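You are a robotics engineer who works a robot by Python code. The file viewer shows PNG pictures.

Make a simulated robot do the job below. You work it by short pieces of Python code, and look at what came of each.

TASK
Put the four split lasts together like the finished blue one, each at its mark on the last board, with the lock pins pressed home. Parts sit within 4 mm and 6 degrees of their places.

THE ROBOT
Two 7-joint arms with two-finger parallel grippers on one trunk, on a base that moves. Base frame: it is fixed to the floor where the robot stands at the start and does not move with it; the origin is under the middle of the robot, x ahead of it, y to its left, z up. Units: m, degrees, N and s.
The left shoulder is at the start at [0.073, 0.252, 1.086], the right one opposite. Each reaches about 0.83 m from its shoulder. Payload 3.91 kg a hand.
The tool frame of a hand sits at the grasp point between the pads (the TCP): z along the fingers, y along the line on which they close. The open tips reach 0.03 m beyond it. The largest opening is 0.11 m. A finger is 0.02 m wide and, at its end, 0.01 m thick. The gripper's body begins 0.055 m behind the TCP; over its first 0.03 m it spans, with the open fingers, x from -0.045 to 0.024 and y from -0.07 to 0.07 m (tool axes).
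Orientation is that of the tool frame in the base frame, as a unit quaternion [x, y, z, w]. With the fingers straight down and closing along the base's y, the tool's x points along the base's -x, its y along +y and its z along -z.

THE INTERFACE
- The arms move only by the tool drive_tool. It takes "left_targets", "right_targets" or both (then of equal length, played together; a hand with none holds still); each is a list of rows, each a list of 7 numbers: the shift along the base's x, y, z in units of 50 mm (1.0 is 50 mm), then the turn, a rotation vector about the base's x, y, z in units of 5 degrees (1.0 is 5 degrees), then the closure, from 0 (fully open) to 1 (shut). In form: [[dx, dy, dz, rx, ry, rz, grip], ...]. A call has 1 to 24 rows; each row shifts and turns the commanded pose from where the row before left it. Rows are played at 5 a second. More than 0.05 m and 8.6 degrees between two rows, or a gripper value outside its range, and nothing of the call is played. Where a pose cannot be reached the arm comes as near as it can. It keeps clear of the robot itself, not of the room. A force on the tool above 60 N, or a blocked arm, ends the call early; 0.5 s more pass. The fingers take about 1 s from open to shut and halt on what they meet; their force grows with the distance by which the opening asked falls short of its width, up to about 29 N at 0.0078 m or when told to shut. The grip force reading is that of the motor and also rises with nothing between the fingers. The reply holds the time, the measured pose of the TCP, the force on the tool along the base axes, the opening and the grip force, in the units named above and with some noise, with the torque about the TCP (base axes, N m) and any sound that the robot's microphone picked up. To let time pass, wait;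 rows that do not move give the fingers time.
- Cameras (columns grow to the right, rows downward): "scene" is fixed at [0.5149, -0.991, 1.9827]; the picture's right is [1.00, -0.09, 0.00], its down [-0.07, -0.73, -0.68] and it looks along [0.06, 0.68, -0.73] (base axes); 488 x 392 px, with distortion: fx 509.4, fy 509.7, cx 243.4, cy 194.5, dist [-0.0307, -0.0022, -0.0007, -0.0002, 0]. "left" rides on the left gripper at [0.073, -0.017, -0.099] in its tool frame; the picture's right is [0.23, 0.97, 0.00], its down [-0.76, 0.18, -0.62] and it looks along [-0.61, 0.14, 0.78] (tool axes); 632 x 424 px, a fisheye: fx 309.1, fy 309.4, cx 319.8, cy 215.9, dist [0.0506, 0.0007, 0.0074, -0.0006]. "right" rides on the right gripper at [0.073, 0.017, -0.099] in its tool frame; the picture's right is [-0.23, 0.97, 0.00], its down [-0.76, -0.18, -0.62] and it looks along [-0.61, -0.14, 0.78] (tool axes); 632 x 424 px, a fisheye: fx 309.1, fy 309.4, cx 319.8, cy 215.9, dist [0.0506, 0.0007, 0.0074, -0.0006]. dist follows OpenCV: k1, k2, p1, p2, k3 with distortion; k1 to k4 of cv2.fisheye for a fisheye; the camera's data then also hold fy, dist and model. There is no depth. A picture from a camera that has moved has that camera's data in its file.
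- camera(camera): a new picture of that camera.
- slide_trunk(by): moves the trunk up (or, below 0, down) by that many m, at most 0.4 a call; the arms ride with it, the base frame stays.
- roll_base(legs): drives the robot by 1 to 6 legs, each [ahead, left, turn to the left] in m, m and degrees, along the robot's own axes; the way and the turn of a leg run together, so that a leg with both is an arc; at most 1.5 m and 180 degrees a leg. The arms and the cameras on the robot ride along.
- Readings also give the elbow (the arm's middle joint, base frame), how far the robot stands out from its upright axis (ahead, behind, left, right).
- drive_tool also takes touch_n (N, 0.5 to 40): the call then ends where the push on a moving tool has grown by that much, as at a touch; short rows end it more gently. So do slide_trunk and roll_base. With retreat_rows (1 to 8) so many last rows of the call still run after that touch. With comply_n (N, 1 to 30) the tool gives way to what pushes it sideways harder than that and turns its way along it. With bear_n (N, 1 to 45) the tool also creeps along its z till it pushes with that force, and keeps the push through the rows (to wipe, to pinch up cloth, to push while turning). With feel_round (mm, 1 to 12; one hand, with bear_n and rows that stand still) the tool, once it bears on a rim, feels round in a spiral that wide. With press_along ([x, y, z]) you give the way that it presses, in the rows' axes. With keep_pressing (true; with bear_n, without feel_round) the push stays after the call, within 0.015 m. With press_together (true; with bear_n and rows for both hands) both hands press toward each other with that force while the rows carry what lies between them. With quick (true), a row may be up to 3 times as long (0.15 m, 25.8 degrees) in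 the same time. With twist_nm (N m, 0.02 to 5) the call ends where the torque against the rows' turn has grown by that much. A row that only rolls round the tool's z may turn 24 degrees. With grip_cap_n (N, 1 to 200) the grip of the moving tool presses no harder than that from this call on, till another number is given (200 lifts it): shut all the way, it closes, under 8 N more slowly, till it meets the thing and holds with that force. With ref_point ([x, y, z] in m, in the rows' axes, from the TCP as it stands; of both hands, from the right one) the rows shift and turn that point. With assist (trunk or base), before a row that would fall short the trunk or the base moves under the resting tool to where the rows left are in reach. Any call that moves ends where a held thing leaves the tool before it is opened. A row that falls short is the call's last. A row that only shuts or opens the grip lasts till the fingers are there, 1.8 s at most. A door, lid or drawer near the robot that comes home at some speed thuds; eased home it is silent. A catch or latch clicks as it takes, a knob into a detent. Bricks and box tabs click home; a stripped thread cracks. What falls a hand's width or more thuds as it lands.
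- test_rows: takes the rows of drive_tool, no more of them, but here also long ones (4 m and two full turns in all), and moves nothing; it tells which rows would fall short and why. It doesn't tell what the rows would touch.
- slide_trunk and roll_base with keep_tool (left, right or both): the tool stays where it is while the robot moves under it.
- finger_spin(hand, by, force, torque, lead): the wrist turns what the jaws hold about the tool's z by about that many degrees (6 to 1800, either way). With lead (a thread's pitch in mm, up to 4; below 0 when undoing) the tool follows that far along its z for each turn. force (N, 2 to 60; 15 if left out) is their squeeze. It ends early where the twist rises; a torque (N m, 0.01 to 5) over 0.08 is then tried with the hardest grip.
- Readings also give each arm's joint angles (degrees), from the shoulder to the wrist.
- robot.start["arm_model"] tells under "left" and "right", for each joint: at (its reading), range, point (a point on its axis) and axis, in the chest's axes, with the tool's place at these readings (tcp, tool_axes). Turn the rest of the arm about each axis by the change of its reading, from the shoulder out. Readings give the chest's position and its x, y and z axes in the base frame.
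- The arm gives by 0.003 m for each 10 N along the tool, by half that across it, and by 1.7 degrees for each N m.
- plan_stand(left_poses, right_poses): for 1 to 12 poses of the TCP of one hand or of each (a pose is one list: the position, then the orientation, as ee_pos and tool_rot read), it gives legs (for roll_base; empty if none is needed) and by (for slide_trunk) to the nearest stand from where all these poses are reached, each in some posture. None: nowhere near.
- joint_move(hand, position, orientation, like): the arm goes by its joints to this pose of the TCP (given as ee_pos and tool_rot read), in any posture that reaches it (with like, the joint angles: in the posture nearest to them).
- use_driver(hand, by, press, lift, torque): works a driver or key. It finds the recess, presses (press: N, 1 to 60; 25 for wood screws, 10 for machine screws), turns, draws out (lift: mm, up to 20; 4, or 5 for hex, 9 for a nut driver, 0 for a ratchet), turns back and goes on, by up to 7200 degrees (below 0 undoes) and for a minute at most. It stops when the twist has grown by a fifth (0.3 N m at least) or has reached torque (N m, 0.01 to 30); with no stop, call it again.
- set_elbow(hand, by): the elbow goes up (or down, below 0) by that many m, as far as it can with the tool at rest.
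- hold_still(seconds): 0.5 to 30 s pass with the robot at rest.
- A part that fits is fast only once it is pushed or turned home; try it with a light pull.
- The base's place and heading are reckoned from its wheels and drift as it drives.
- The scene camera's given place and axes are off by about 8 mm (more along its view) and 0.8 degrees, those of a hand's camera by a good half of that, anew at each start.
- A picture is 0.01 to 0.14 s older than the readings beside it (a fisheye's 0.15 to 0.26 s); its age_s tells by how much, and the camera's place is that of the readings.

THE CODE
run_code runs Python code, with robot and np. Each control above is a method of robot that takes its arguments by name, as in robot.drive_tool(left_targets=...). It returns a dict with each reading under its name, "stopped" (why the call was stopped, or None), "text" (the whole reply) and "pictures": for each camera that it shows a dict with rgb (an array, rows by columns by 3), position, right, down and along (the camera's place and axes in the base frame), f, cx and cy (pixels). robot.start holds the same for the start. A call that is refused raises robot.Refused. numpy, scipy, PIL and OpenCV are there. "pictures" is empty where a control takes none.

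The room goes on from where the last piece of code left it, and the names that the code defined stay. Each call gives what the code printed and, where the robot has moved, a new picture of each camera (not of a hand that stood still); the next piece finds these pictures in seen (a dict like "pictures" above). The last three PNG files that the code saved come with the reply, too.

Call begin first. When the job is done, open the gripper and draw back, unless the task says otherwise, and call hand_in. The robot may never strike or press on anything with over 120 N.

Request:
begin()

```text
The code runs in /workdir/runs/start0.
time_s: 0.0
left_ee_pos: [0.2292, 0.4777, 1.1066]
left_tool_rot: [0.0, 1.0, 0.002, -0.001]
left_contact_force: [-1.4, 0.7, 0.1]
left_torque: [0.01, 0.0, -0.03]
left_gripper_width: 0.1099
left_gripper_force: 0.1
left_joint angles: [136.6, -7.0, 57.3, 125.8, 55.7, 106.5, 51.3]
left_elbow: [0.3877, 0.2342, 1.1919]
right_ee_pos: [0.4002, -0.1652, 1.1243]
right_tool_rot: [0.001, 1.0, 0.0, -0.001]
right_contact_force: [0.0, 0.7, 0.6]
right_torque: [0.0, 0.04, -0.02]
right_gripper_width: 0.1102
right_gripper_force: 0.0
right_joint angles: [135.6, 37.3, -65.4, 112.2, -64.1, 115.2, -96.4]
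right_elbow: [0.3419, -0.4289, 1.1693]
trunk travel left (down, up): [-0.35, 0.164]
robot x, y, heading: [-0.0, -0.0003, -0.2]
stands out: [0.467, 0.306, 0.549, 0.506]
chest position: [0.0552, -0.0002, 1.0954]
chest axes: [[0.8595, 0.0, -0.5112], [0.0, 1.0, 0.0], [0.5112, 0.0, 0.8595]]
at 0 s; pictures: scene, right, left
```

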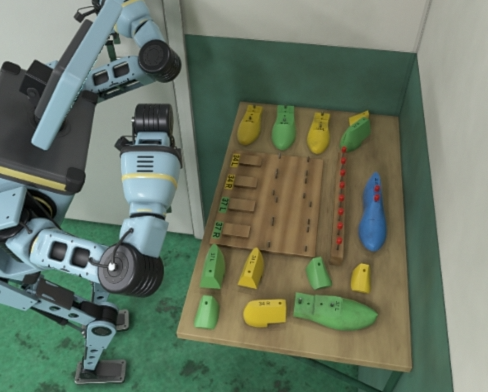

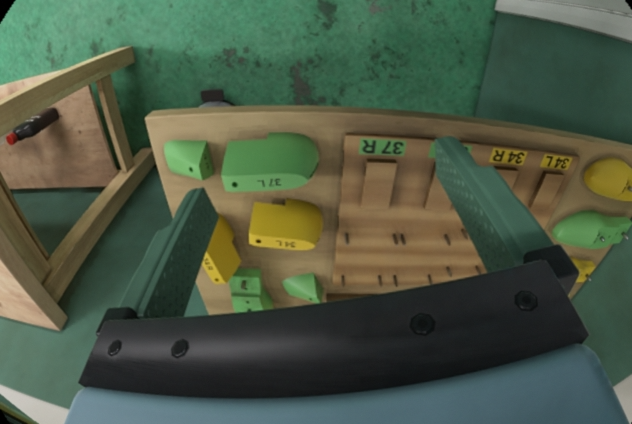

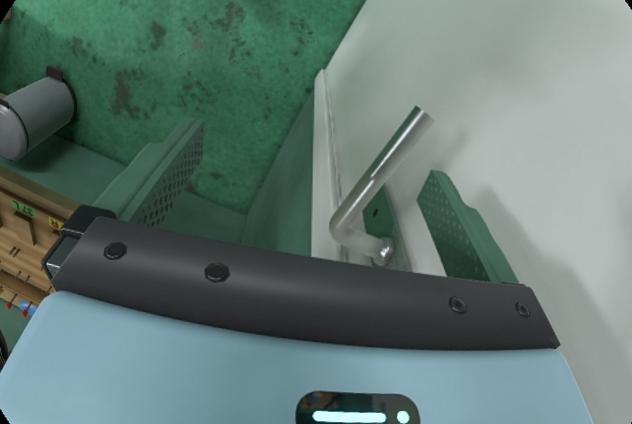

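```python
import cv2, json
from PIL import Image
s=robot.start
print(s.keys())
for k,v in s.items():
    if k not in('pictures','text'): print(k,v)
for c,p in s['pictures'].items():
    print(c,{k:v for k,v in p.items() if k!='rgb'})
def save(rgb,name,box=None,sc=2):
    im=rgb if box is None else rgb[box[1]:box[3],box[0]:box[2]]
    im=cv2.resize(im,None,fx=sc,fy=sc,interpolation=cv2.INTER_CUBIC)
    Image.fromarray(im).save(name)
save(s['pictures']['scene']['rgb'],'a.png',(165,85,425,385),4)
save(s['pictures']['right']['rgb'],'b.png',(120,90,632,330),3)
```

```text
dict_keys(['stopped', 'text', 'time_s', 'left_ee_pos', 'left_tool_rot', 'left_contact_force', 'left_torque', 'left_gripper_width', 'left_gripper_force', 'left_joint angles', 'left_elbow', 'right_ee_pos', 'right_tool_rot', 'right_contact_force', 'right_torque', 'right_gripper_width', 'right_gripper_force', 'right_joint angles', 'right_elbow', 'trunk travel left (down, up)', 'robot x, y, heading', 'stands out', 'chest position', 'chest axes', 'pictures', 'arm_model'])
stopped None
time_s 0.0
left_ee_pos [0.2292, 0.4777, 1.1066]
left_tool_rot [0.0, 1.0, 0.002, -0.001]
left_contact_force [-1.4, 0.7, 0.1]
left_torque [0.01, 0.0, -0.03]
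left_gripper_width 0.1099
left_gripper_force 0.1
left_joint angles [136.6, -7.0, 57.3, 125.8, 55.7, 106.5, 51.3]
left_elbow [0.3877, 0.2342, 1.1919]
right_ee_pos [0.4002, -0.1652, 1.1243]
right_tool_rot [0.001, 1.0, 0.0, -0.001]
right_contact_force [0.0, 0.7, 0.6]
right_torque [0.0, 0.04, -0.02]
right_gripper_width 0.1102
right_gripper_force 0.0
right_joint angles [135.6, 37.3, -65.4, 112.2, -64.1, 115.2, -96.4]
right_elbow [0.3419, -0.4289, 1.1693]
trunk travel left (down, up) [-0.35, 0.164]
robot x, y, heading [-0.0, -0.0003, -0.2]
stands out [0.467, 0.306, 0.549, 0.506]
chest position [0.0552, -0.0002, 1.0954]
chest axes [[0.8595, 0.0, -0.5112], [0.0, 1.0, 0.0], [0.5112, 0.0, 0.8595]]
arm_model {'left': {'at': [136.59, -7.01, 57.26, 125.79, 55.75, 106.51, 51.31], 'range': [[-66.0, 170.0], [-23.0, 147.0], [-147.0, 147.0], [2.0, 144.0], [-164.0, 164.0], [-115.0, 115.0], [-172.0, 172.0]], 'point': [[0.02, 0.182, 0.0], [0.02, 0.252, 0.0], [0.0881, 0.2398, 0.072], [0.2373, 0.2365, 0.2533], [0.1834, 0.3217, 0.2728], [0.0454, 0.4781, 0.2604], [0.0735, 0.4782, 0.2131]], 'axis': [[0.0, -1.0, 0.0], [-0.7264, 0.0, 0.6873], [-0.6821, 0.122, -0.721], [-0.6563, -0.5369, 0.5301], [0.6605, -0.7485, 0.0597], [-0.6709, -0.6239, -0.4007], [-0.511, -0.0026, 0.8596]], 'slides': [False, False, False, False, False, False, False], 'tcp': [0.1425, 0.4786, 0.0971], 'tool_axes': [[-0.8596, 0.0015, -0.511], [-0.0001, 1.0, 0.003], [0.511, 0.0026, -0.8596]]}, 'right': {'at': [135.62, 37.33, -65.37, 112.2, -64.11, 115.16, -96.45], 'range': [[-66.0, 170.0], [-23.0, 147.0], [-147.0, 147.0], [2.0, 144.0], [-164.0, 164.0], [-115.0, 115.0], [-172.0, 172.0]], 'point': [[0.02, -0.182, 0.0], [0.02, -0.252, 0.0], [0.0755, -0.3125, 0.0567], [0.2077, -0.4321, 0.2097], [0.2115, -0.3525, 0.2745], [0.1845, -0.1648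, 0.3623], [0.2126, -0.1647, 0.315]], 'axis': [[0.0, -1.0, 0.0], [0.7147, 0.0, -0.6994], [0.5561, -0.6064, 0.5683], [-0.8265, -0.3314, 0.4551], [-0.129, 0.8983, 0.42], [-0.8539, 0.1147, -0.5076], [0.5112, 0.002, -0.8595]], 'slides': [False, False, False, False, False, False, False], 'tcp': [0.2816, -0.1645, 0.199], 'tool_axes': [[-0.8595, 0.0024, -0.5112], [0.0011, 1.0, 0.0029], [0.5112, 0.002, -0.8595]]}}
scene {'position': array([ 0.5149, -0.991 ,  1.9827]), 'right': array([ 0.9958, -0.0912,  0.    ]), 'down': array([-0.0667, -0.7277, -0.6827]), 'along': array([ 0.0623,  0.6799, -0.7307]), 'f': 509.4, 'cx': 243.4, 'cy': 194.5, 'fy': 509.7, 'dist': array([-0.0307, -0.0022, -0.0007, -0.0002,  0.    ]), 'model': 'radial', 'age_s': 0.037}
right {'position': array([ 0.3268, -0.1484,  1.2229]), 'right': array([0.2302, 0.9732, 0.0027]), 'down': array([ 0.7628, -0.1822,  0.6206]), 'along': array([ 0.6044, -0.1408, -0.7841]), 'f': 309.1, 'cx': 319.8, 'cy': 215.9, 'fy': 309.4, 'dist': array([ 0.0506,  0.0007,  0.0074, -0.0006]), 'model': 'fisheye', 'age_s': 0.201}
left {'position': array([0.1558, 0.4634, 1.2045]), 'right': array([-0.2259,  0.9742,  0.0021]), 'down': array([0.7623, 0.1754, 0.6231]), 'along': array([ 0.6066,  0.1424, -0.7822]), 'f': 309.1, 'cx': 319.8, 'cy': 215.9, 'fy': 309.4, 'dist': array([ 0.0506,  0.0007,  0.0074, -0.0006]), 'model': 'fisheye', 'age_s': 0.183}
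at 0 s; pictures: a.png, b.png
```

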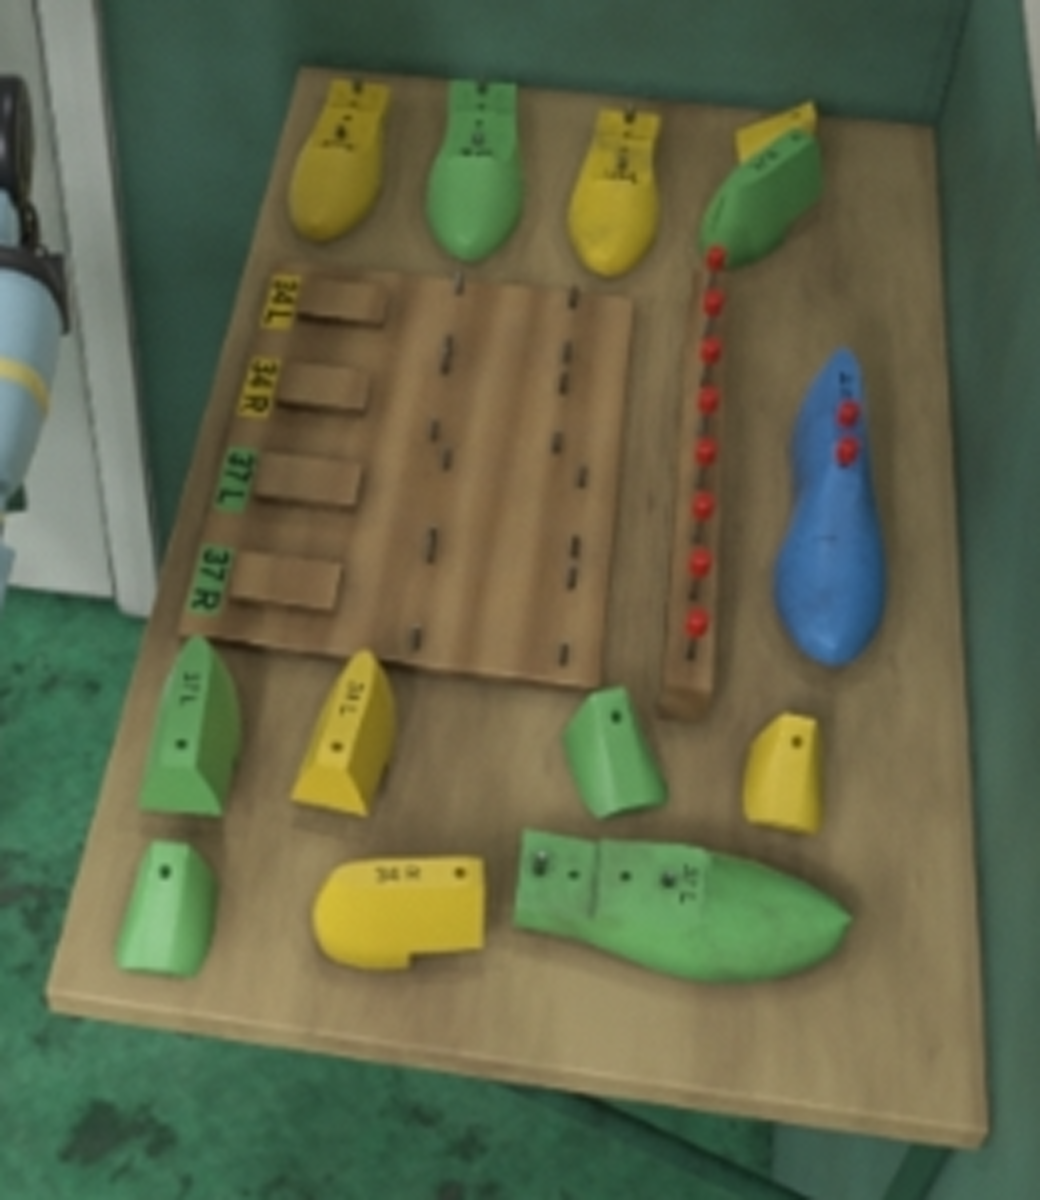

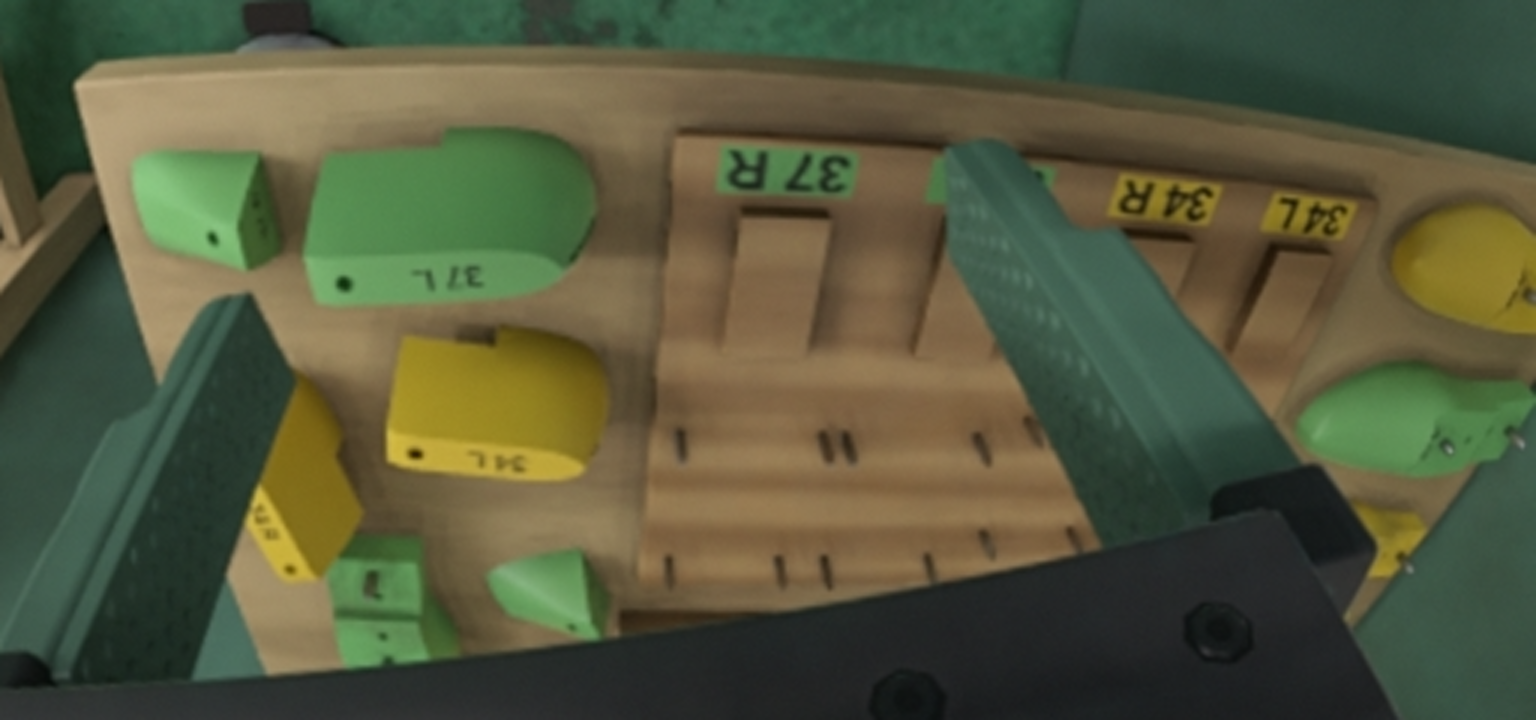

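```python
from scipy.spatial.transform import Rotation as Rot
np.set_printoptions(precision=4,suppress=True,linewidth=150)
def Kd(p):
    K=np.array([[p['f'],0,p['cx']],[0,p.get('fy',p['f']),p['cy']],[0,0,1.]])
    return K,np.array(p['dist'],float)
def camR(p):
    R=np.array([p['right'],p['down'],p['along']],float).T
    u,_,vt=np.linalg.svd(R); return u@vt
def ray(p,uv):
    K,D=Kd(p); uv=np.array(uv,float).reshape(-1,1,2)
    if p['model']=='fisheye': n=cv2.fisheye.undistortPoints(uv,K,D)
    else: n=cv2.undistortPoints(uv,K,D)
    n=n.reshape(-1,2); d=np.c_[n,np.ones(len(n))]@camR(p).T
    return d/np.linalg.norm(d,axis=1)[:,None]
def proj(p,X):
    K,D=Kd(p); X=np.array(X,float).reshape(-1,3); c=(X-p['position'])@camR(p)
    if p['model']=='fisheye':
        r=np.hypot(c[:,0],c[:,1])+1e-12; th=np.arctan2(r,c[:,2])
        td=th*(1+D[0]*th**2+D[1]*th**4+D[2]*th**6+D[3]*th**8)
        return np.c_[K[0,0]*td*c[:,0]/r+K[0,2],K[1,1]*td*c[:,1]/r+K[1,2]]
    return cv2.projectPoints(c.reshape(-1,1,3),np.zeros(3),np.zeros(3),K,D)[0].reshape(-1,2)
def onz(p,uv,z):
    d=ray(p,uv); t=(z-p['position'][2])/d[:,2]; return p['position']+d*t[:,None]
def tri(obs):
    A=np.zeros((3,3));b=np.zeros(3)
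    for p,uv in obs:
        d=ray(p,uv)[0]; M=np.eye(3)-np.outer(d,d); A+=M;b+=M@p['position']
    X=np.linalg.solve(A,b)
    return X,[np.round(proj(p,X)[0]-uv,1).tolist() for p,uv in obs]
S0=s['pictures']['scene'];R0=s['pictures']['right']
def sa(u,v): return (165+(u+.5)/4-.5,85+(v+.5)/4-.5)
def sb(u,v): return (120+(u+.5)/3-.5,90+(v+.5)/3-.5)
for n,a,b in [('corner',(48,988),(100,85)),('board c',(180,635),(680,140)),('hole37L',(181,744),(344,284)),('hole34L',(337,747),(415,453)),('hole green',(165,872),(212,238)),('hole green2',(616,716),(573,627)),('34R',(460,873),(291,570))]:
    print(n,tri([(S0,sa(*a)),(R0,sb(*b))]))
```

```text
corner (array([ 0.4024, -0.386 ,  0.8622]), [[-2.7, 0.8], [2.9, 4.0]])
board c (array([ 0.4917, -0.1458,  0.8794]), [[-3.2, 2.7], [6.0, 7.2]])
hole37L (array([ 0.4892, -0.2766,  0.9424]), [[-3.6, 2.5], [6.1, 7.3]])
hole34L (array([ 0.5846, -0.2839,  0.933 ]), [[-3.5, 3.4], [6.1, 6.7]])
hole green (array([ 0.4739, -0.3412,  0.9048]), [[-4.0, 2.1], [5.3, 6.7]])
hole green2 (array([ 0.7685, -0.2584,  0.8999]), [[-2.8, 4.7], [5.6, 5.5]])
34R (array([ 0.6481, -0.3782,  0.9321]), [[-3.5, 3.6], [5.2, 5.6]])
at 0 s; pictures: none, as the robot has not moved
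```

```python
for n,a,z in [('c1',(48,988),.86),('c2',(985,1130),.86),('c3',(935,125),.86),('c4',(300,68),.86),('b1',(180,635),.87),('b2',(598,686),.87),('b3',(632,298),.87),('b4',(285,268),.87),('pin1',(696,622),.94),('pin8',(716,258),.94),('blue toe',(835,662),.87),('blue heel',(843,350),.93),('f1',(340,180),.88),('f2',(473,190),.88),('f3',(612,210),.88),('f4',(690,905),.88),('h37R',(770,160),.93)]:
    print(n,onz(S0,sa(*a),z))
save(S0['rgb'],'a.png',None,2.5)
Rdown=Rot.from_quat([0,1,0,0])
def ori(yaw=0,pitch=0,roll=0): return Rot.from_euler('z',yaw,degrees=True)*Rot.from_euler('y',pitch,degrees=True)*Rot.from_euler('x',roll,degrees=True)*Rdown
last=dict(s)
GR={'left':0.,'right':0.}
def upd(r):
    for k,v in r.items(): last[k]=v
    return r
def pose(h): return np.array(last[h+'_ee_pos']),Rot.from_quat(last[h+'_tool_rot'])
def mkrows(h,pos,R=None,g=None,step=0.04,ang=7.,start=None,nmin=1):
    p0,R0_=pose(h) if start is None else start
    if R is None: R=R0_
    if pos is None: pos=p0
    d=np.array(pos)-p0; rv=np.degrees((R*R0_.inv()).as_rotvec())
    n=int(max(nmin,np.ceil(np.linalg.norm(d)/step),np.ceil(np.linalg.norm(rv)/ang)))
    if g is None: g=GR[h]
    return [list(d/n/0.05)+list(rv/n/5)+[g]]*n
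for pos,R in [([0.55,-0.25,1.08],ori(0,20)),([0.55,-0.25,1.08],ori(0,0)),([0.6,-0.1,1.05],ori(0,20))]:
    print(robot.test_rows(right_targets=mkrows('right',pos,R))['text'])
```

```text
c1 [[ 0.4086 -0.3831  0.86  ]]
c2 [[ 0.9453 -0.5237  0.86  ]]
c3 [[1.1914 0.3823 0.86  ]]
c4 [[0.6391 0.515  0.86  ]]
b1 [[ 0.5007 -0.13    0.87  ]]
b2 [[ 0.7785 -0.1988  0.87  ]]
b3 [[0.8763 0.1753 0.87  ]]
b4 [[0.6028 0.236  0.87  ]]
pin1 [[ 0.8345 -0.2043  0.94  ]]
pin8 [[0.9265 0.1402 0.94  ]]
blue toe [[ 0.9428 -0.1941  0.87  ]]
blue heel [[1.0013 0.0428 0.93  ]]
f1 [[0.657  0.3302 0.88  ]]
f2 [[0.7665 0.3072 0.88  ]]
f3 [[0.8776 0.2715 0.88  ]]
f4 [[ 0.8018 -0.3741  0.88  ]]
h37R [[1.0012 0.264  0.93  ]]
every row is in reach
every row is in reach
every row is in reach
at 0 s; pictures: scene, a.png
```

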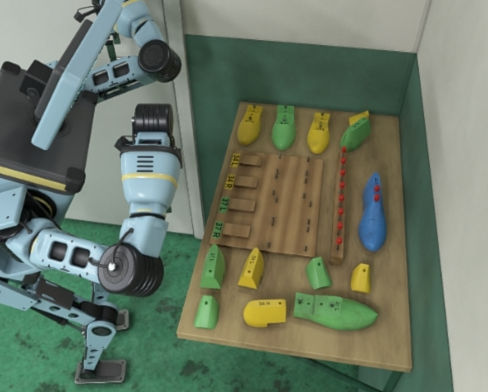

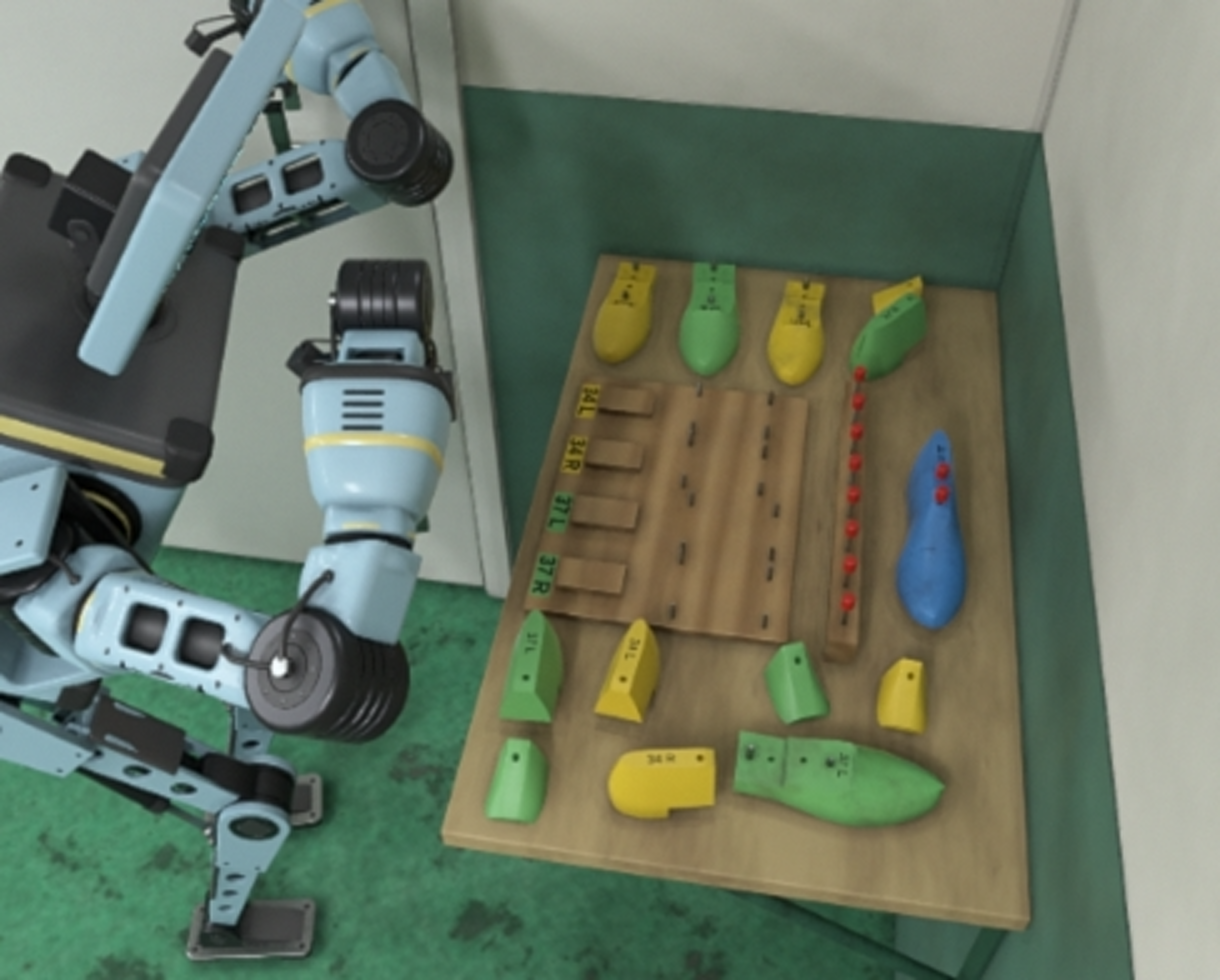

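```python
def brief(r,h=None):
    for hh in ([h] if h else ['left','right']):
        R=Rot.from_quat(r[hh+'_tool_rot']); e=(R*Rdown.inv()).as_euler('ZYX',degrees=True)
        print(hh,'t',r['time_s'],'pos',r[hh+'_ee_pos'],'ypr',np.round(e,1),'F',r[hh+'_contact_force'],'T',r[hh+'_torque'],'w',r[hh+'_gripper_width'],'gf',r[hh+'_gripper_force'],'q',r[hh+'_joint angles'],'elb',r[hh+'_elbow'])
    if r['stopped']: print('STOPPED',r['stopped'])
def drive(h,rows,**kw):
    r=None
    for i in range(0,len(rows),24):
        r=upd(robot.drive_tool(**{h+'_targets':[list(map(float,x)) for x in rows[i:i+24]]},**kw))
        GR[h]=rows[min(i+23,len(rows)-1)][6]
        if r['stopped']: break
    return r
def move(h,pos=None,R=None,g=None,step=0.04,ang=7.,nmin=1,**kw):
    return drive(h,mkrows(h,pos,R,g,step,ang,nmin=nmin),**kw)
print(robot.test_rows(left_targets=mkrows('left',[0.42,0.25,1.12],ori(-14)))['text'])
r=move('left',[0.42,0.25,1.12],ori(-14)); print(r['text'])
```

```text
left hand would fall short: row 2, 3, 4, 5, 6, 7, 8 (row 2: the arm would meet the robot's body; short by 0.013 m and 1.0 degrees; another posture of the arm reaches the last pose; with assist the robot looks for a place from which the rows are in reach)
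time_s: 1.1
left_ee_pos: [0.2688, 0.4317, 1.112]
left_tool_rot: [0.025, 1.0, 0.002, 0.0]
left_contact_force: [-0.2, -1.1, 0.3]
left_torque: [-0.01, -0.02, -0.02]
left_gripper_width: 0.1099
left_gripper_force: 0.0
left_joint angles: [132.6, -16.4, 53.7, 126.3, 55.2, 112.8, 56.3]
left_elbow: [0.3891, 0.182, 1.1658]
left hand out of reach, approached as far as the arm can: row 2 (row 2: the arm would meet the robot's body; short by 0.013 m and 1.0 degrees)
right_ee_pos: [0.4003, -0.1653, 1.1242]
right_tool_rot: [0.001, 1.0, 0.0, -0.001]
right_contact_force: [1.0, 0.6, 0.2]
right_torque: [0.0, 0.0, 0.03]
right_gripper_width: 0.1102
right_gripper_force: 0.1
right_joint angles: [136.1, 37.2, -65.2, 111.9, -63.8, 115.5, -96.4]
right_elbow: [0.3428, -0.4306, 1.1684]
left joints allow a turn about the tool's z of: [0.0, -110.0]
trunk travel left (down, up): [-0.35, 0.164]
robot x, y, heading: [-0.0, -0.0003, -0.2]
stands out: [0.466, 0.307, 0.501, 0.505]
chest position: [0.0572, -0.0005, 1.0935]
chest axes: [[0.8576, 0.0001, -0.5143], [0.0, 1.0, 0.0002], [0.5143, -0.0001, 0.8576]]
at 1 s; pictures: scene, left
```

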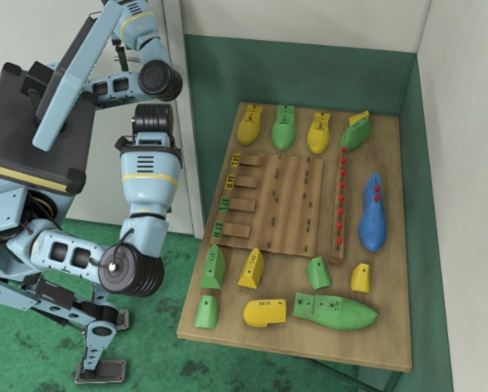

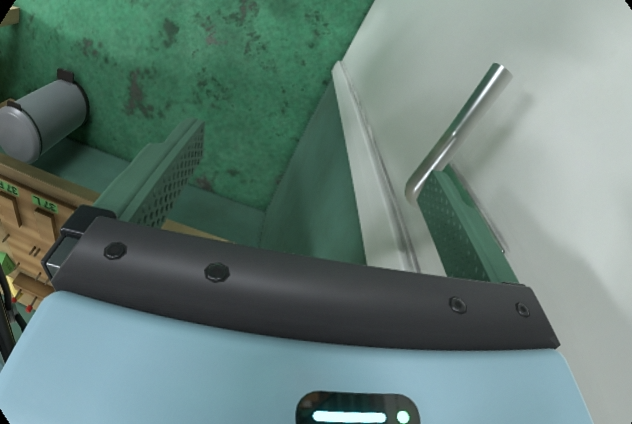

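```python
AM=s['arm_model']
def fk(h,q,chest=None):
    m=AM[h]; Rm=np.eye(3); t=np.zeros(3); pts=[]
    for i in range(7):
        p=Rm@np.array(m['point'][i])+t; a=Rm@np.array(m['axis'][i]); a/=np.linalg.norm(a); pts.append(p)
        Ri=Rot.from_rotvec(a*np.radians(q[i]-m['at'][i])).as_matrix()
        Rm=Ri@Rm; t=Ri@(t-p)+p
    tcp=Rm@np.array(m['tcp'])+t; Rt=Rm@np.array(m['tool_axes']).T
    cp,ca=(np.array(last['chest position']),np.array(last['chest axes']).T) if chest is None else chest
    return ca@tcp+cp, Rot.from_matrix(ca@Rt), np.array(pts)@ca.T+cp
for h in ('left','right'):
    p,R,pts=fk(h,last[h+'_joint angles']); print(p,R.as_quat(),pts[3],pts[5])
for tg in ([0.42,0.43,1.11],[0.5,0.35,1.11],[0.45,0.4,1.08]):
    print(robot.test_rows(left_targets=mkrows('left',tg,ori(-3)))['text'])
q0=np.array(last['left_joint angles']); q1=np.array([135.6,37.3,65.4,112.2,64.1,110,96.4])
for a in np.linspace(0,1,6):
    p,R,pts=fk('left',q0+(q1-q0)*a); print(p,pts[3],pts[5])
```

```text
[0.2694 0.4309 1.1121] [ 0.0246  0.9997  0.0014 -0.0002] [0.3901 0.1808 1.1665] [0.2694 0.4304 1.3021]
[ 0.4004 -0.1653  1.1233] [ 0.0012  1.      0.0005 -0.0004] [ 0.3428 -0.432   1.1689] [ 0.4006 -0.1654  1.3133]
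left hand would fall short: row 1, 2, 3, 4 (row 1: the arm would meet the robot's body; short by 0.021 m and 0.0 degrees; another posture of the arm reaches the last pose; with assist the robot looks for a place from which the rows are in reach)
left hand would fall short: row 1, 2, 3, 4, 5, 6, 7 (row 1: the arm would meet the robot's body; short by 0.033 m and 0.0 degrees; another posture of the arm reaches the last pose; with assist the robot looks for a place from which the rows are in reach)
left hand would fall short: row 1, 2, 3, 4, 5 (row 1: the arm would meet the robot's body; short by 0.023 m and 0.0 degrees; another posture of the arm reaches the last pose; with assist the robot looks for a place from which the rows are in reach)
[0.2694 0.4309 1.1121] [0.3901 0.1808 1.1665] [0.2694 0.4304 1.3021]
[0.2449 0.4757 1.1038] [0.3968 0.2435 1.1704] [0.2458 0.4828 1.2936]
[0.212  0.5162 1.0918] [0.3918 0.3065 1.1718] [0.2116 0.5319 1.2811]
[0.1714 0.5506 1.076 ] [0.3753 0.3674 1.1703] [0.1674 0.5752 1.2643]
[0.1245 0.5773 1.0565] [0.3482 0.4243 1.1658] [0.1145 0.6104 1.2434]
[0.0728 0.5948 1.0336] [0.3113 0.4749 1.1581] [0.0546 0.6353 1.2184]
at 1 s; pictures: scene
```

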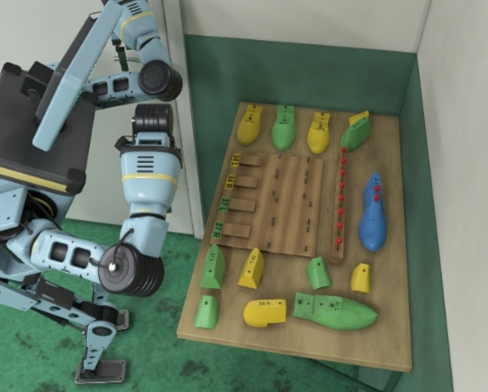

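```python
from scipy.optimize import least_squares
def ik(h,pos,R,q0,w=0.002,chest=None):
    rg=np.array(AM[h]['range']); q0=np.clip(np.array(q0,float),rg[:,0]+.5,rg[:,1]-.5)
    def f(q):
        p,Rq,_=fk(h,q,chest); return np.r_[(p-pos)*100,(Rq*R.inv()).as_rotvec()*20,w*(q-q0)]
    o=least_squares(f,q0,bounds=(rg[:,0],rg[:,1])); return o.x,np.linalg.norm(o.fun[:6])
q1,e=ik('left',np.array([0.45,0.22,1.10]),ori(-14),[135.6,37.3,-65.4,112.2,-64.1,110,-96.4]); print(q1,e)
for a in np.linspace(0,1,9):
    p,R,pts=fk('left',q0+(q1-q0)*a); print(p,pts[3],pts[5],R.as_matrix()[:,2])
# wall: foot of door frame / table left edge
print(onz(S0,(500/2.5,597/2.5),0), onz(S0,(165/2.5,550/2.5),0))
L0=s['pictures']['left'];L1=seen['left'] if 'left' in seen else None
print(seen.keys())
```

```text
[ 133.8756   44.4481  -69.3363  106.8818  -70.975   115.     -125.5946] 0.00047567662008500924
[0.2694 0.4309 1.1121] [0.3901 0.1808 1.1665] [0.2694 0.4304 1.3021] [-0.0002  0.0027 -1.    ]
[0.2025 0.4208 1.1718] [0.3942 0.2191 1.1742] [0.2343 0.4079 1.3586] [-0.1678  0.0678 -0.9835]
[0.151  0.3763 1.2224] [0.3943 0.2564 1.1794] [0.2118 0.3673 1.4021] [-0.3206  0.0471 -0.946 ]
[0.1297 0.3071 1.2572] [0.3909 0.2927 1.1818] [0.2087 0.316  1.4297] [-0.4162 -0.0465 -0.9081]
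[0.1473 0.2308 1.2705] [0.3844 0.3282 1.1813] [0.2281 0.2634 1.4394] [-0.4255 -0.1714 -0.8886]
[0.2031 0.1686 1.2592] [0.3747 0.3632 1.1779] [0.2689 0.2198 1.4299] [-0.3472 -0.2698 -0.8981]
[0.2855 0.1399 1.2237] [0.3615 0.3977 1.1716] [0.3259 0.1945 1.4011] [-0.2131 -0.2874 -0.9338]
[0.3752 0.1567 1.1681] [0.3443 0.4316 1.1626] [0.3899 0.1937 1.3538] [-0.078  -0.1949 -0.9777]
[0.45 0.22 1.1 ] [0.3227 0.4644 1.1512] [0.4499 0.2199 1.29  ] [ 0. -0. -1.]
[[0.4436 0.5758 0.    ]] [[-0.2345  0.7587 -0.    ]]
dict_keys(['scene', 'right', 'left'])
at 1 s; pictures: none, as the robot has not moved
```

```python
r=upd(robot.roll_base(legs=[[0,0,-14.3]])); print(r['text'])
```

```text
time_s: 2.5
left_ee_pos: [0.3657, 0.3541, 1.1124]
left_tool_rot: [0.147, 0.989, 0.001, 0.0]
left_contact_force: [0.6, 0.2, 1.0]
left_torque: [0.0, -0.01, -0.03]
left_gripper_width: 0.1099
left_gripper_force: 0.1
left_joint angles: [132.6, -16.3, 53.7, 126.2, 55.2, 112.8, 56.3]
left_elbow: [0.4211, 0.0809, 1.1688]
right_ee_pos: [0.3484, -0.2568, 1.1242]
right_tool_rot: [0.125, 0.992, 0.001, -0.001]
right_contact_force: [-0.2, 0.6, 0.3]
right_torque: [-0.04, 0.01, -0.01]
right_gripper_width: 0.1102
right_gripper_force: 0.0
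right_joint angles: [136.1, 37.2, -65.2, 111.9, -63.8, 115.4, -96.4]
right_elbow: [0.2267, -0.5036, 1.1686]
trunk travel left (down, up): [-0.347, 0.167]
robot x, y, heading: [0.0003, 0.0016, -14.2]
stands out: [0.466, 0.307, 0.503, 0.505]
chest position: [0.0543, -0.0137, 1.0923]
chest axes: [[0.8316, -0.2098, -0.5142], [0.2444, 0.9697, -0.0003], [0.4986, -0.1254, 0.8577]]
at 2 s; pictures: scene, right, left
```

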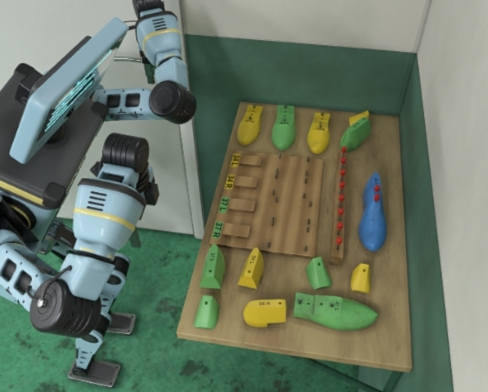

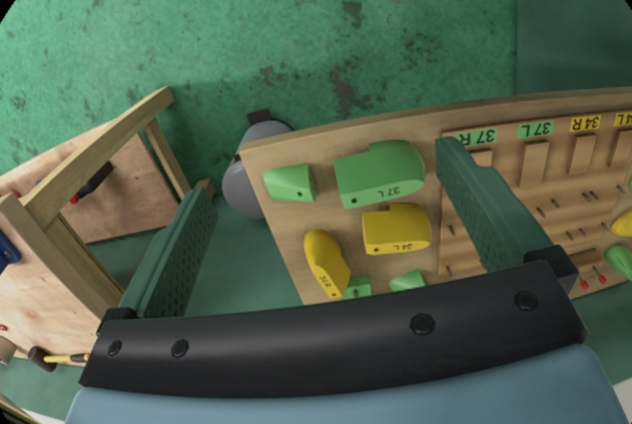

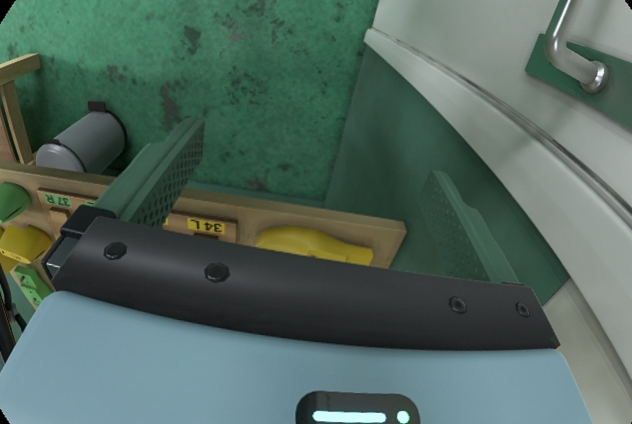

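```python
try:
    r=upd(robot.joint_move(hand='left',position=[0.51,0.13,1.11],orientation=list(ori(-14).as_quat()),like=[133,44,-69,106,-70,112,-110])); print(r['text'])
except robot.Refused as e: print('refused',e)
```

```text
refused it found no way there; nothing moved
at 2 s; pictures: scene
```

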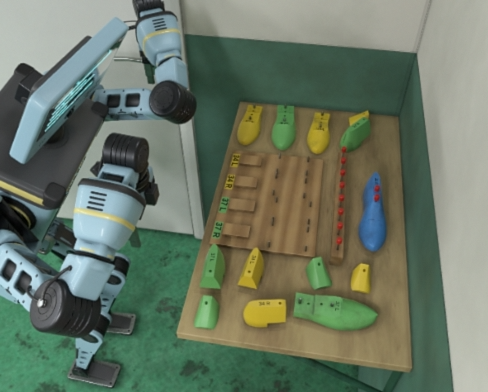

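```python
Rl=Rot.from_euler('z',14.2,degrees=True)
q0=np.array(last['left_joint angles'])
def show(h,qa,qb,n=5):
    for a in np.linspace(0,1,n):
        p,R,pts=fk(h,np.array(qa)+(np.array(qb)-np.array(qa))*a); print(Rl.apply(p),Rl.apply(pts[3]),Rl.apply(pts[5]),Rl.apply(R.as_matrix()[:,2]),Rl.apply(R.as_matrix()[:,0]))
    print()
qm=[95,5,0,85,0,80,0]
show('left',q0,qm); show('left',qm,[125,44,-69,100,-70,105,-110])
```

```text
[0.2677 0.4322 1.1109] [0.3888 0.1822 1.1653] [0.2679 0.4317 1.3009] [-0.0011  0.0025 -1.    ] [-0.9989  0.0479  0.0012]
[0.2337 0.4572 1.1746] [0.4021 0.2081 1.1178] [0.3238 0.4122 1.3357] [-0.4742  0.2368 -0.848 ] [-0.8517  0.1209  0.51  ]
[0.2392 0.4385 1.2627] [0.4061 0.2331 1.0672] [0.4001 0.3751 1.3412] [-0.8474  0.3336 -0.413 ] [-0.4169  0.0636  0.9067]
[0.3051 0.3716 1.3343] [0.4002 0.2575 1.0152] [0.4875 0.3293 1.3024] [-0.9603  0.2228  0.1681] [ 0.1696 -0.0122  0.9854]
[0.4247 0.2705 1.3362] [0.3841 0.2813 0.9639] [0.5676 0.2866 1.212 ] [-0.752  -0.0849  0.6536] [0.6543 0.0233 0.7559]

[0.4247 0.2705 1.3362] [0.3841 0.2813 0.9639] [0.5676 0.2866 1.212 ] [-0.752  -0.0849  0.6536] [0.6543 0.0233 0.7559]
[0.386  0.1468 1.3149] [0.3893 0.3285 1.0066] [0.5376 0.2502 1.2657] [-0.7978 -0.5445  0.2591] [0.2096 0.1525 0.9658]
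[0.3966 0.0849 1.2278] [0.3817 0.3749 1.0474] [0.5159 0.2231 1.2803] [-0.628  -0.7278 -0.2756] [-0.3965 -0.0054  0.918 ]
[0.4405 0.1063 1.1271] [0.3617 0.4201 1.0832] [0.5065 0.218  1.266 ] [-0.3472 -0.5882 -0.7304] [-0.8235 -0.1815  0.5376]
[0.4837 0.1987 1.0498] [0.3301 0.4633 1.111 ] [0.5045 0.2403 1.234 ] [-0.1097 -0.2192 -0.9695] [-0.9827 -0.1222  0.1389]
at 2 s; pictures: none, as the robot has not moved
```

```python
qm=[90,10,-5,85,85,0,60]
qf,e=ik('left',Rl.inv().apply([0.46,0.22,1.11]),ori(-14.2),[125,44,-69,100,110,-105,70]); print(qf,e)
show('left',q0,qm); show('left',qm,qf)
```

```text
[ 136.462    43.1561  -71.5093  103.0909  109.2354 -115.       66.0557] 0.0002317106376549892
[0.2677 0.4322 1.1109] [0.3888 0.1822 1.1653] [0.2679 0.4317 1.3009] [-0.0011  0.0025 -1.    ] [-0.9989  0.0479  0.0012]
[0.2617 0.542  1.2106] [0.4036 0.2148 1.1111] [0.3247 0.4125 1.3346] [-0.3316  0.6815 -0.6523] [-0.9189 -0.0768  0.3868]
[0.3391 0.55   1.3632] [0.4057 0.2465 1.0531] [0.4059 0.3746 1.3339] [-0.3518  0.9233  0.1539] [-0.7267 -0.373   0.5768]
[0.5106 0.4412 1.4335] [0.3944 0.2773 0.9946] [0.4984 0.3293 1.2805] [0.0645 0.589  0.8055] [-0.5813 -0.6339  0.5101]
[0.6903 0.2783 1.3189] [0.3697 0.3075 0.9389] [0.5769 0.2915 1.167 ] [ 0.5969 -0.0696  0.7993] [-0.5916 -0.7111  0.3799]

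[0.6903 0.2783 1.3189] [0.3697 0.3075 0.9389] [0.5769 0.2915 1.167 ] [ 0.5969 -0.0696  0.7993] [-0.5916 -0.7111  0.3799]
[0.624  0.1103 1.3491] [0.3835 0.3463 1.0026] [0.5407 0.2492 1.2498] [ 0.4385 -0.7312  0.5225] [-0.8263 -0.5567 -0.0855]
[0.5604 0.0383 1.2645] [0.3791 0.3846 1.0643] [0.5038 0.2176 1.2919] [ 0.2977 -0.9437 -0.144 ] [-0.919  -0.2424 -0.3111]
[0.5137 0.09   1.1591] [0.3579 0.4224 1.1187] [0.4767 0.2065 1.3045] [ 0.1946 -0.6133 -0.7655] [-0.9706 -0.0077 -0.2406]
[0.46 0.22 1.11] [0.3228 0.4591 1.1613] [0.46 0.22 1.3 ] [ 0. -0. -1.] [-1. -0. -0.]
at 2 s; pictures: none, as the robot has not moved
```

```python
def W(u,v,z): return Rl.inv().apply([u,v,z])
for tg,R in [(W(0.46,0.43,1.28),ori(-14,-85)),(W(0.58,0.40,1.25),ori(-14,-85)),(W(0.66,0.33,1.2),ori(-14,-85))]:
    print(robot.test_rows(left_targets=mkrows('left',tg,R))['text'])
```

```text
left hand would fall short: row 1, 2, 3, 4, 5, 6, 7, 8, 9, 10, 11, 12, 13 (row 1: the arm would meet the robot's body; short by 0.005 m and 2.0 degrees; another posture of the arm reaches the last pose; with assist the robot looks for a place from which the rows are in reach)
left hand would fall short: row 1, 2, 3, 4, 5, 6, 7, 8, 9, 10, 11, 12, 13 (row 1: the arm would meet the robot's body; short by 0.012 m and 3.0 degrees; another posture of the arm reaches the last pose; with assist the robot looks for a place from which the rows are in reach)
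left hand would fall short: row 1, 2, 3, 4, 5, 6, 7, 8, 9, 10, 11, 12, 13 (row 1: the arm would meet the robot's body; short by 0.02 m and 4.0 degrees; another posture of the arm reaches the last pose; with assist the robot looks for a place from which the rows are in reach)
at 2 s; pictures: scene
```

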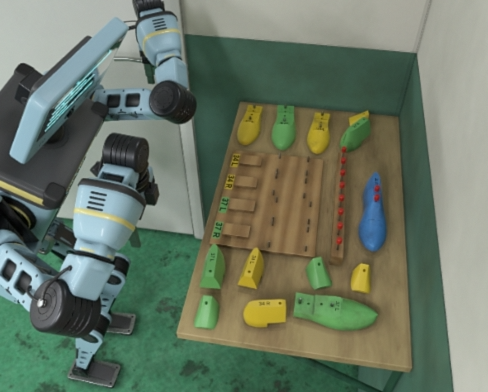

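```python
qa=[105,3,15,90,115,75,90]; qb=[105,15,-15,70,115,0,70]
show('left',q0,qa); show('left',qa,qb); show('left',qb,qf)
```

```text
[0.2677 0.4322 1.1109] [0.3888 0.1822 1.1653] [0.2679 0.4317 1.3009] [-0.0011  0.0025 -1.    ] [-0.9989  0.0479  0.0012]
[0.3061 0.5082 1.16  ] [0.4003 0.2067 1.1308] [0.3117 0.4247 1.3306] [-0.0293  0.4395 -0.8978] [-0.9989  0.0191  0.042 ]
[0.3694 0.5538 1.2236] [0.4061 0.2307 1.0943] [0.3685 0.4073 1.3446] [ 0.005   0.7709 -0.637 ] [-0.9972  0.0513  0.0543]
[0.4614 0.5614 1.2739] [0.406  0.2543 1.0566] [0.4355 0.3835 1.3353] [ 0.1361  0.9364 -0.3233] [-0.9821  0.1705  0.0804]
[0.573  0.5359 1.2823] [0.4    0.2776 1.0187] [0.5062 0.3586 1.2969] [ 0.3515  0.9331 -0.0765] [-0.9212  0.3593  0.1493]

[0.573  0.5359 1.2823] [0.4    0.2776 1.0187] [0.5062 0.3586 1.2969] [ 0.3515  0.9331 -0.0765] [-0.9212  0.3593  0.1493]
[0.6102 0.4986 1.3551] [0.3988 0.2911 1.0198] [0.5316 0.3365 1.2946] [0.4136 0.853  0.3182] [-0.8854  0.2953  0.359 ]
[0.6506 0.4328 1.4028] [0.3971 0.3044 1.0205] [0.5575 0.3175 1.2839] [0.4902 0.6067 0.6258] [-0.8418  0.1434  0.5204]
[0.6911 0.3509 1.414 ] [0.3948 0.3177 1.0209] [0.583  0.3036 1.2651] [0.5689 0.2492 0.7838] [-0.7997 -0.055   0.5979]
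[0.7266 0.2684 1.3843] [0.3918 0.331  1.021 ] [0.6073 0.2961 1.2391] [ 0.6277 -0.1457  0.7647] [-0.7716 -0.2469  0.5863]

[0.7266 0.2684 1.3843] [0.3918 0.331  1.021 ] [0.6073 0.2961 1.2391] [ 0.6277 -0.1457  0.7647] [-0.7716 -0.2469  0.5863]
[0.6327 0.12   1.3982] [0.3873 0.3637 1.0638] [0.5611 0.2653 1.2991] [ 0.377  -0.7652  0.5218] [-0.9261 -0.3194  0.2007]
[0.559  0.0533 1.2991] [0.3736 0.3961 1.1027] [0.5185 0.2372 1.3241] [ 0.2134 -0.9681 -0.1315] [-0.976  -0.2052 -0.0731]
[0.5094 0.0989 1.1777] [0.3517 0.428  1.1358] [0.4849 0.2206 1.3215] [ 0.1289 -0.6409 -0.7567] [-0.9906 -0.0483 -0.1278]
[0.46 0.22 1.11] [0.3228 0.4591 1.1613] [0.46 0.22 1.3 ] [ 0. -0. -1.] [-1. -0. -0.]
at 2 s; pictures: none, as the robot has not moved
```

```python
def solve(qprev,wrist,zdir,elb_v,h='left'):
    rg=np.array(AM[h]['range'])
    def f(q):
        p,R,pts=fk(h,q)
        return np.r_[(Rl.apply(pts[5])-wrist)*100,(Rl.apply(R.as_matrix()[:,2])-zdir)*10,(Rl.apply(pts[3])[1]-elb_v)*100,0.01*(q-qprev)]
    return least_squares(f,qprev,bounds=(rg[:,0]+3,rg[:,1]-1)).x
qs=[q0]
for wr,pt,ev in [([0.33,0.43,1.29],20,0.21),([0.42,0.40,1.28],55,0.22),([0.52,0.36,1.26],90,0.24),([0.58,0.30,1.24],125,0.28)]:
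    qs.append(solve(qs[-1],np.array(wr),np.array([np.sin(np.radians(pt)),0,-np.cos(np.radians(pt))]),ev)); print(qs[-1].round(0)); show('left',qs[-2],qs[-1],3)
```

```text
[124. -14.  52. 118.  90. 114.  56.]
[0.2677 0.4322 1.1109] [0.3888 0.1822 1.1653] [0.2679 0.4317 1.3009] [-0.0011  0.0025 -1.    ] [-0.9989  0.0479  0.0012]
[0.3248 0.4649 1.1115] [0.3955 0.1895 1.1422] [0.2979 0.4376 1.2976] [ 0.1411  0.1437 -0.9795] [-0.971   0.2128 -0.1087]
[0.3852 0.4858 1.1142] [0.4003 0.1968 1.1186] [0.3287 0.4429 1.2905] [ 0.2971  0.2256 -0.9278] [-0.8956  0.4027 -0.1888]

[108.  -9.  35. 107. 157. 114.  56.]
[0.3852 0.4858 1.1142] [0.4003 0.1968 1.1186] [0.3287 0.4429 1.2905] [ 0.2971  0.2256 -0.9278] [-0.8956  0.4027 -0.1888]
[0.4933 0.4817 1.1565] [0.404  0.2077 1.0757] [0.373  0.4254 1.2923] [ 0.6335  0.2964 -0.7147] [-0.6037  0.7671 -0.2169]
[0.5843 0.4131 1.1807] [0.4015 0.2183 1.0321] [0.4226 0.4013 1.2797] [ 0.8511  0.0625 -0.5213] [-0.1343  0.9858 -0.1011]

[104.  -6.  25.  90. 163.  71.  56.]
[0.5843 0.4131 1.1807] [0.4015 0.2183 1.0321] [0.4226 0.4013 1.2797] [ 0.8511  0.0625 -0.5213] [-0.1343  0.9858 -0.1011]
[0.6467 0.4238 1.2133] [0.4004 0.2256 1.0213] [0.4729 0.3817 1.2775] [ 0.9148  0.2215 -0.3377] [-0.1998  0.9749  0.0982]
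[0.7024 0.4156 1.2423] [0.3987 0.2328 1.0104] [0.5222 0.3592 1.2634] [ 0.9484  0.297  -0.1111] [-0.2621  0.9314  0.2527]

[101.   5.   1.  78. 163.  21.  56.]
[0.7024 0.4156 1.2423] [0.3987 0.2328 1.0104] [0.5222 0.3592 1.2634] [ 0.9484  0.297  -0.1111] [-0.2621  0.9314  0.2527]
[0.7212 0.3905 1.3157] [0.3975 0.2581 1.003 ] [0.5509 0.3256 1.2621] [0.8964 0.3419 0.2821] [-0.4394  0.769   0.4642]
[0.729  0.3269 1.3555] [0.394 0.283 0.995] [0.5819 0.2956 1.2395] [0.7744 0.1649 0.6108] [-0.5765  0.5816  0.5739]
at 2 s; pictures: none, as the robot has not moved
```

```python
def jgo(h,q):
    p,R,_=fk(h,q)
    r=upd(robot.joint_move(hand=h,position=list(map(float,p)),orientation=list(map(float,R.as_quat())),like=list(map(float,q)))); brief(r,h); return r
wps=[[122,-12,48,118,90,110,56],[108,-6,33,105,152,108,56],[104,-3,22,90,155,68,56],[101,6,0,78,150,18,56]]
for q in wps:
    try:
        r=jgo('left',q)
        if r['stopped'] or np.abs(np.array(r['left_joint angles'])-q).max()>30: break
    except robot.Refused as e: print('refused',q,e); break
```

```text
refused [122, -12, 48, 118, 90, 110, 56] it found no way there; nothing moved
at 2 s; pictures: scene
```

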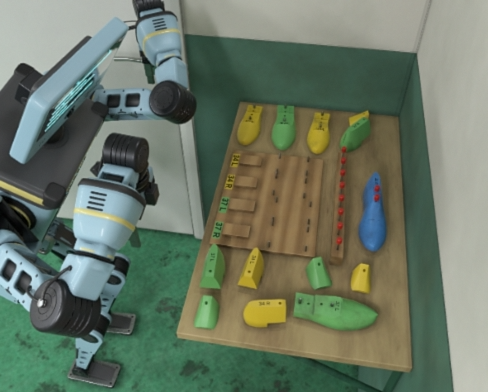

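```python
r=move('left',W(0.235,0.475,1.107),ori(-14.2)); brief(r,'left')
wps=[[122,-5,45,116,90,108,56],[108,0,30,105,150,105,56],[104,2,20,90,155,68,56],[101,8,0,78,150,18,56]]
qq=last['left_joint angles']
for q in wps: show('left',qq,q,3); qq=q
```

```text
left t 3.4 pos [0.3448, 0.4007, 1.1076] ypr [-14.4  -0.1   0. ] F [-0.5, -0.3, 0.1] T [0.04, -0.01, 0.03] w 0.1099 gf 0.1 q [138.0, -9.3, 58.2, 125.5, 55.1, 106.0, 53.8] elb [0.4299, 0.121, 1.1972]
[0.2346 0.4737 1.1072] [0.3857 0.2245 1.1963] [0.2341 0.4736 1.2972] [ 0.0026  0.0002 -1.    ] [-1.      0.0012 -0.0026]
[0.286  0.5188 1.1271] [0.3985 0.235  1.1545] [0.2692 0.4685 1.3096] [ 0.0882  0.2648 -0.9603] [-0.9923  0.1079 -0.0613]
[0.3486 0.5462 1.1494] [0.4054 0.2452 1.1111] [0.3119 0.4583 1.3138] [ 0.1926  0.4625 -0.8654] [-0.9561  0.287  -0.0594]

[0.3486 0.5462 1.1494] [0.4054 0.2452 1.1111] [0.3119 0.4583 1.3138] [ 0.1926  0.4625 -0.8654] [-0.9561  0.287  -0.0594]
[0.4566 0.5508 1.1941] [0.4064 0.2568 1.0729] [0.3596 0.4416 1.3156] [ 0.5106  0.5748 -0.6394] [-0.7669  0.6407 -0.0364]
[0.5627 0.4967 1.2156] [0.4027 0.2681 1.0345] [0.4122 0.4203 1.3028] [ 0.7922  0.402  -0.4592] [-0.411   0.9076  0.0856]

[0.5627 0.4967 1.2156] [0.4027 0.2681 1.0345] [0.4122 0.4203 1.3028] [ 0.7922  0.402  -0.4592] [-0.411   0.9076  0.0856]
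[0.6167 0.4982 1.2491] [0.4008 0.2716 1.0243] [0.4604 0.4017 1.2976] [ 0.8227  0.5078 -0.2556] [-0.443   0.8544  0.2715]
[0.669  0.4809 1.2766] [0.3985 0.2749 1.0139] [0.5075 0.381  1.2824] [ 0.85    0.5259 -0.0306] [-0.468   0.7805  0.4144]

[0.669  0.4809 1.2766] [0.3985 0.2749 1.0139] [0.5075 0.381  1.2824] [ 0.85    0.5259 -0.0306] [-0.468   0.7805  0.4144]
[0.6951 0.4368 1.3412] [0.3959 0.2873 1.007 ] [0.5441 0.345  1.2715] [0.7947 0.4834 0.3671] [-0.6024  0.5537  0.5749]
[0.7135 0.3537 1.3729] [0.3925 0.2994 0.9995] [0.5794 0.3124 1.2448] [0.7053 0.2174 0.6748] [-0.7034  0.3331  0.6279]
at 3 s; pictures: scene, left
```

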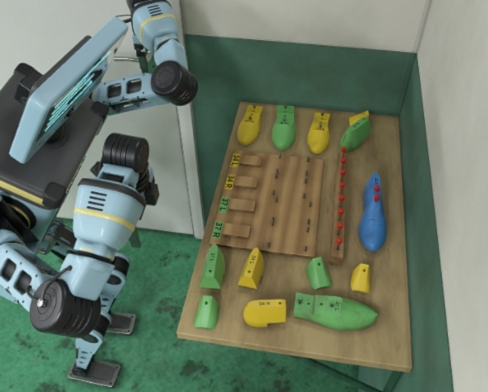

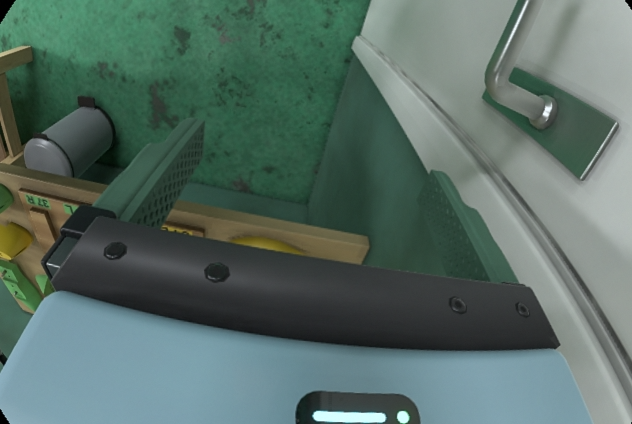

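```python
X,e=tri([(L0,(385,250)),(seen['left'],(545,110))]); print(Rl.apply(X),e)
wps=[[120,-7,36,116,100,108,56],[108,-2,16,102,150,102,56],[104,2,8,88,155,65,56],[101,8,-5,76,145,15,56]]
qq=last['left_joint angles']
for q in wps: show('left',qq,q,3); qq=q
```

```text
[0.1785 0.6252 1.0173] [[1.0, 1.4], [-1.6, -1.3]]
[0.2346 0.4737 1.1072] [0.3857 0.2245 1.1963] [0.2341 0.4736 1.2972] [ 0.0026  0.0002 -1.    ] [-1.      0.0012 -0.0026]
[0.3016 0.5199 1.1509] [0.3988 0.2277 1.1505] [0.272  0.4488 1.3246] [ 0.1556  0.3745 -0.9141] [-0.9812  0.1657 -0.0991]
[0.3888 0.5254 1.2006] [0.4053 0.23   1.1025] [0.3227 0.4118 1.3378] [ 0.3476  0.5978 -0.7223] [-0.8939  0.4439 -0.0628]

[0.3888 0.5254 1.2006] [0.4053 0.23   1.1025] [0.3227 0.4118 1.3378] [ 0.3476  0.5978 -0.7223] [-0.8939  0.4439 -0.0628]
[0.4929 0.4972 1.254 ] [0.4061 0.2401 1.0703] [0.3778 0.3769 1.3455] [ 0.6059  0.6335 -0.4812] [-0.677   0.7282  0.1062]
[0.5958 0.4176 1.2642] [0.4034 0.2497 1.0373] [0.4384 0.3354 1.3317] [ 0.8287  0.4325 -0.3552] [-0.3276  0.8895  0.3187]

[0.5958 0.4176 1.2642] [0.4034 0.2497 1.0373] [0.4384 0.3354 1.3317] [ 0.8287  0.4325 -0.3552] [-0.3276  0.8895  0.3187]
[0.6459 0.4163 1.2913] [0.4016 0.2593 1.0263] [0.4822 0.3235 1.3172] [ 0.8617  0.4887 -0.1363] [-0.378   0.7976  0.4701]
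[0.6923 0.4009 1.3096] [0.3992 0.2689 1.0153] [0.5247 0.3129 1.2938] [0.8821 0.4636 0.0835] [-0.4219  0.6986  0.5779]

[0.6923 0.4009 1.3096] [0.3992 0.2689 1.0153] [0.5247 0.3129 1.2938] [0.8821 0.4636 0.0835] [-0.4219  0.6986  0.5779]
[0.712  0.3722 1.353 ] [0.3964 0.2828 1.0073] [0.5589 0.297  1.2693] [0.8059 0.3957 0.4405] [-0.5882  0.45    0.6719]
[0.7249 0.3111 1.3681] [0.3928 0.2968 0.9993] [0.591  0.2861 1.2356] [0.7047 0.1315 0.6972] [-0.7069  0.2135  0.6743]
at 3 s; pictures: none, as the robot has not moved
```

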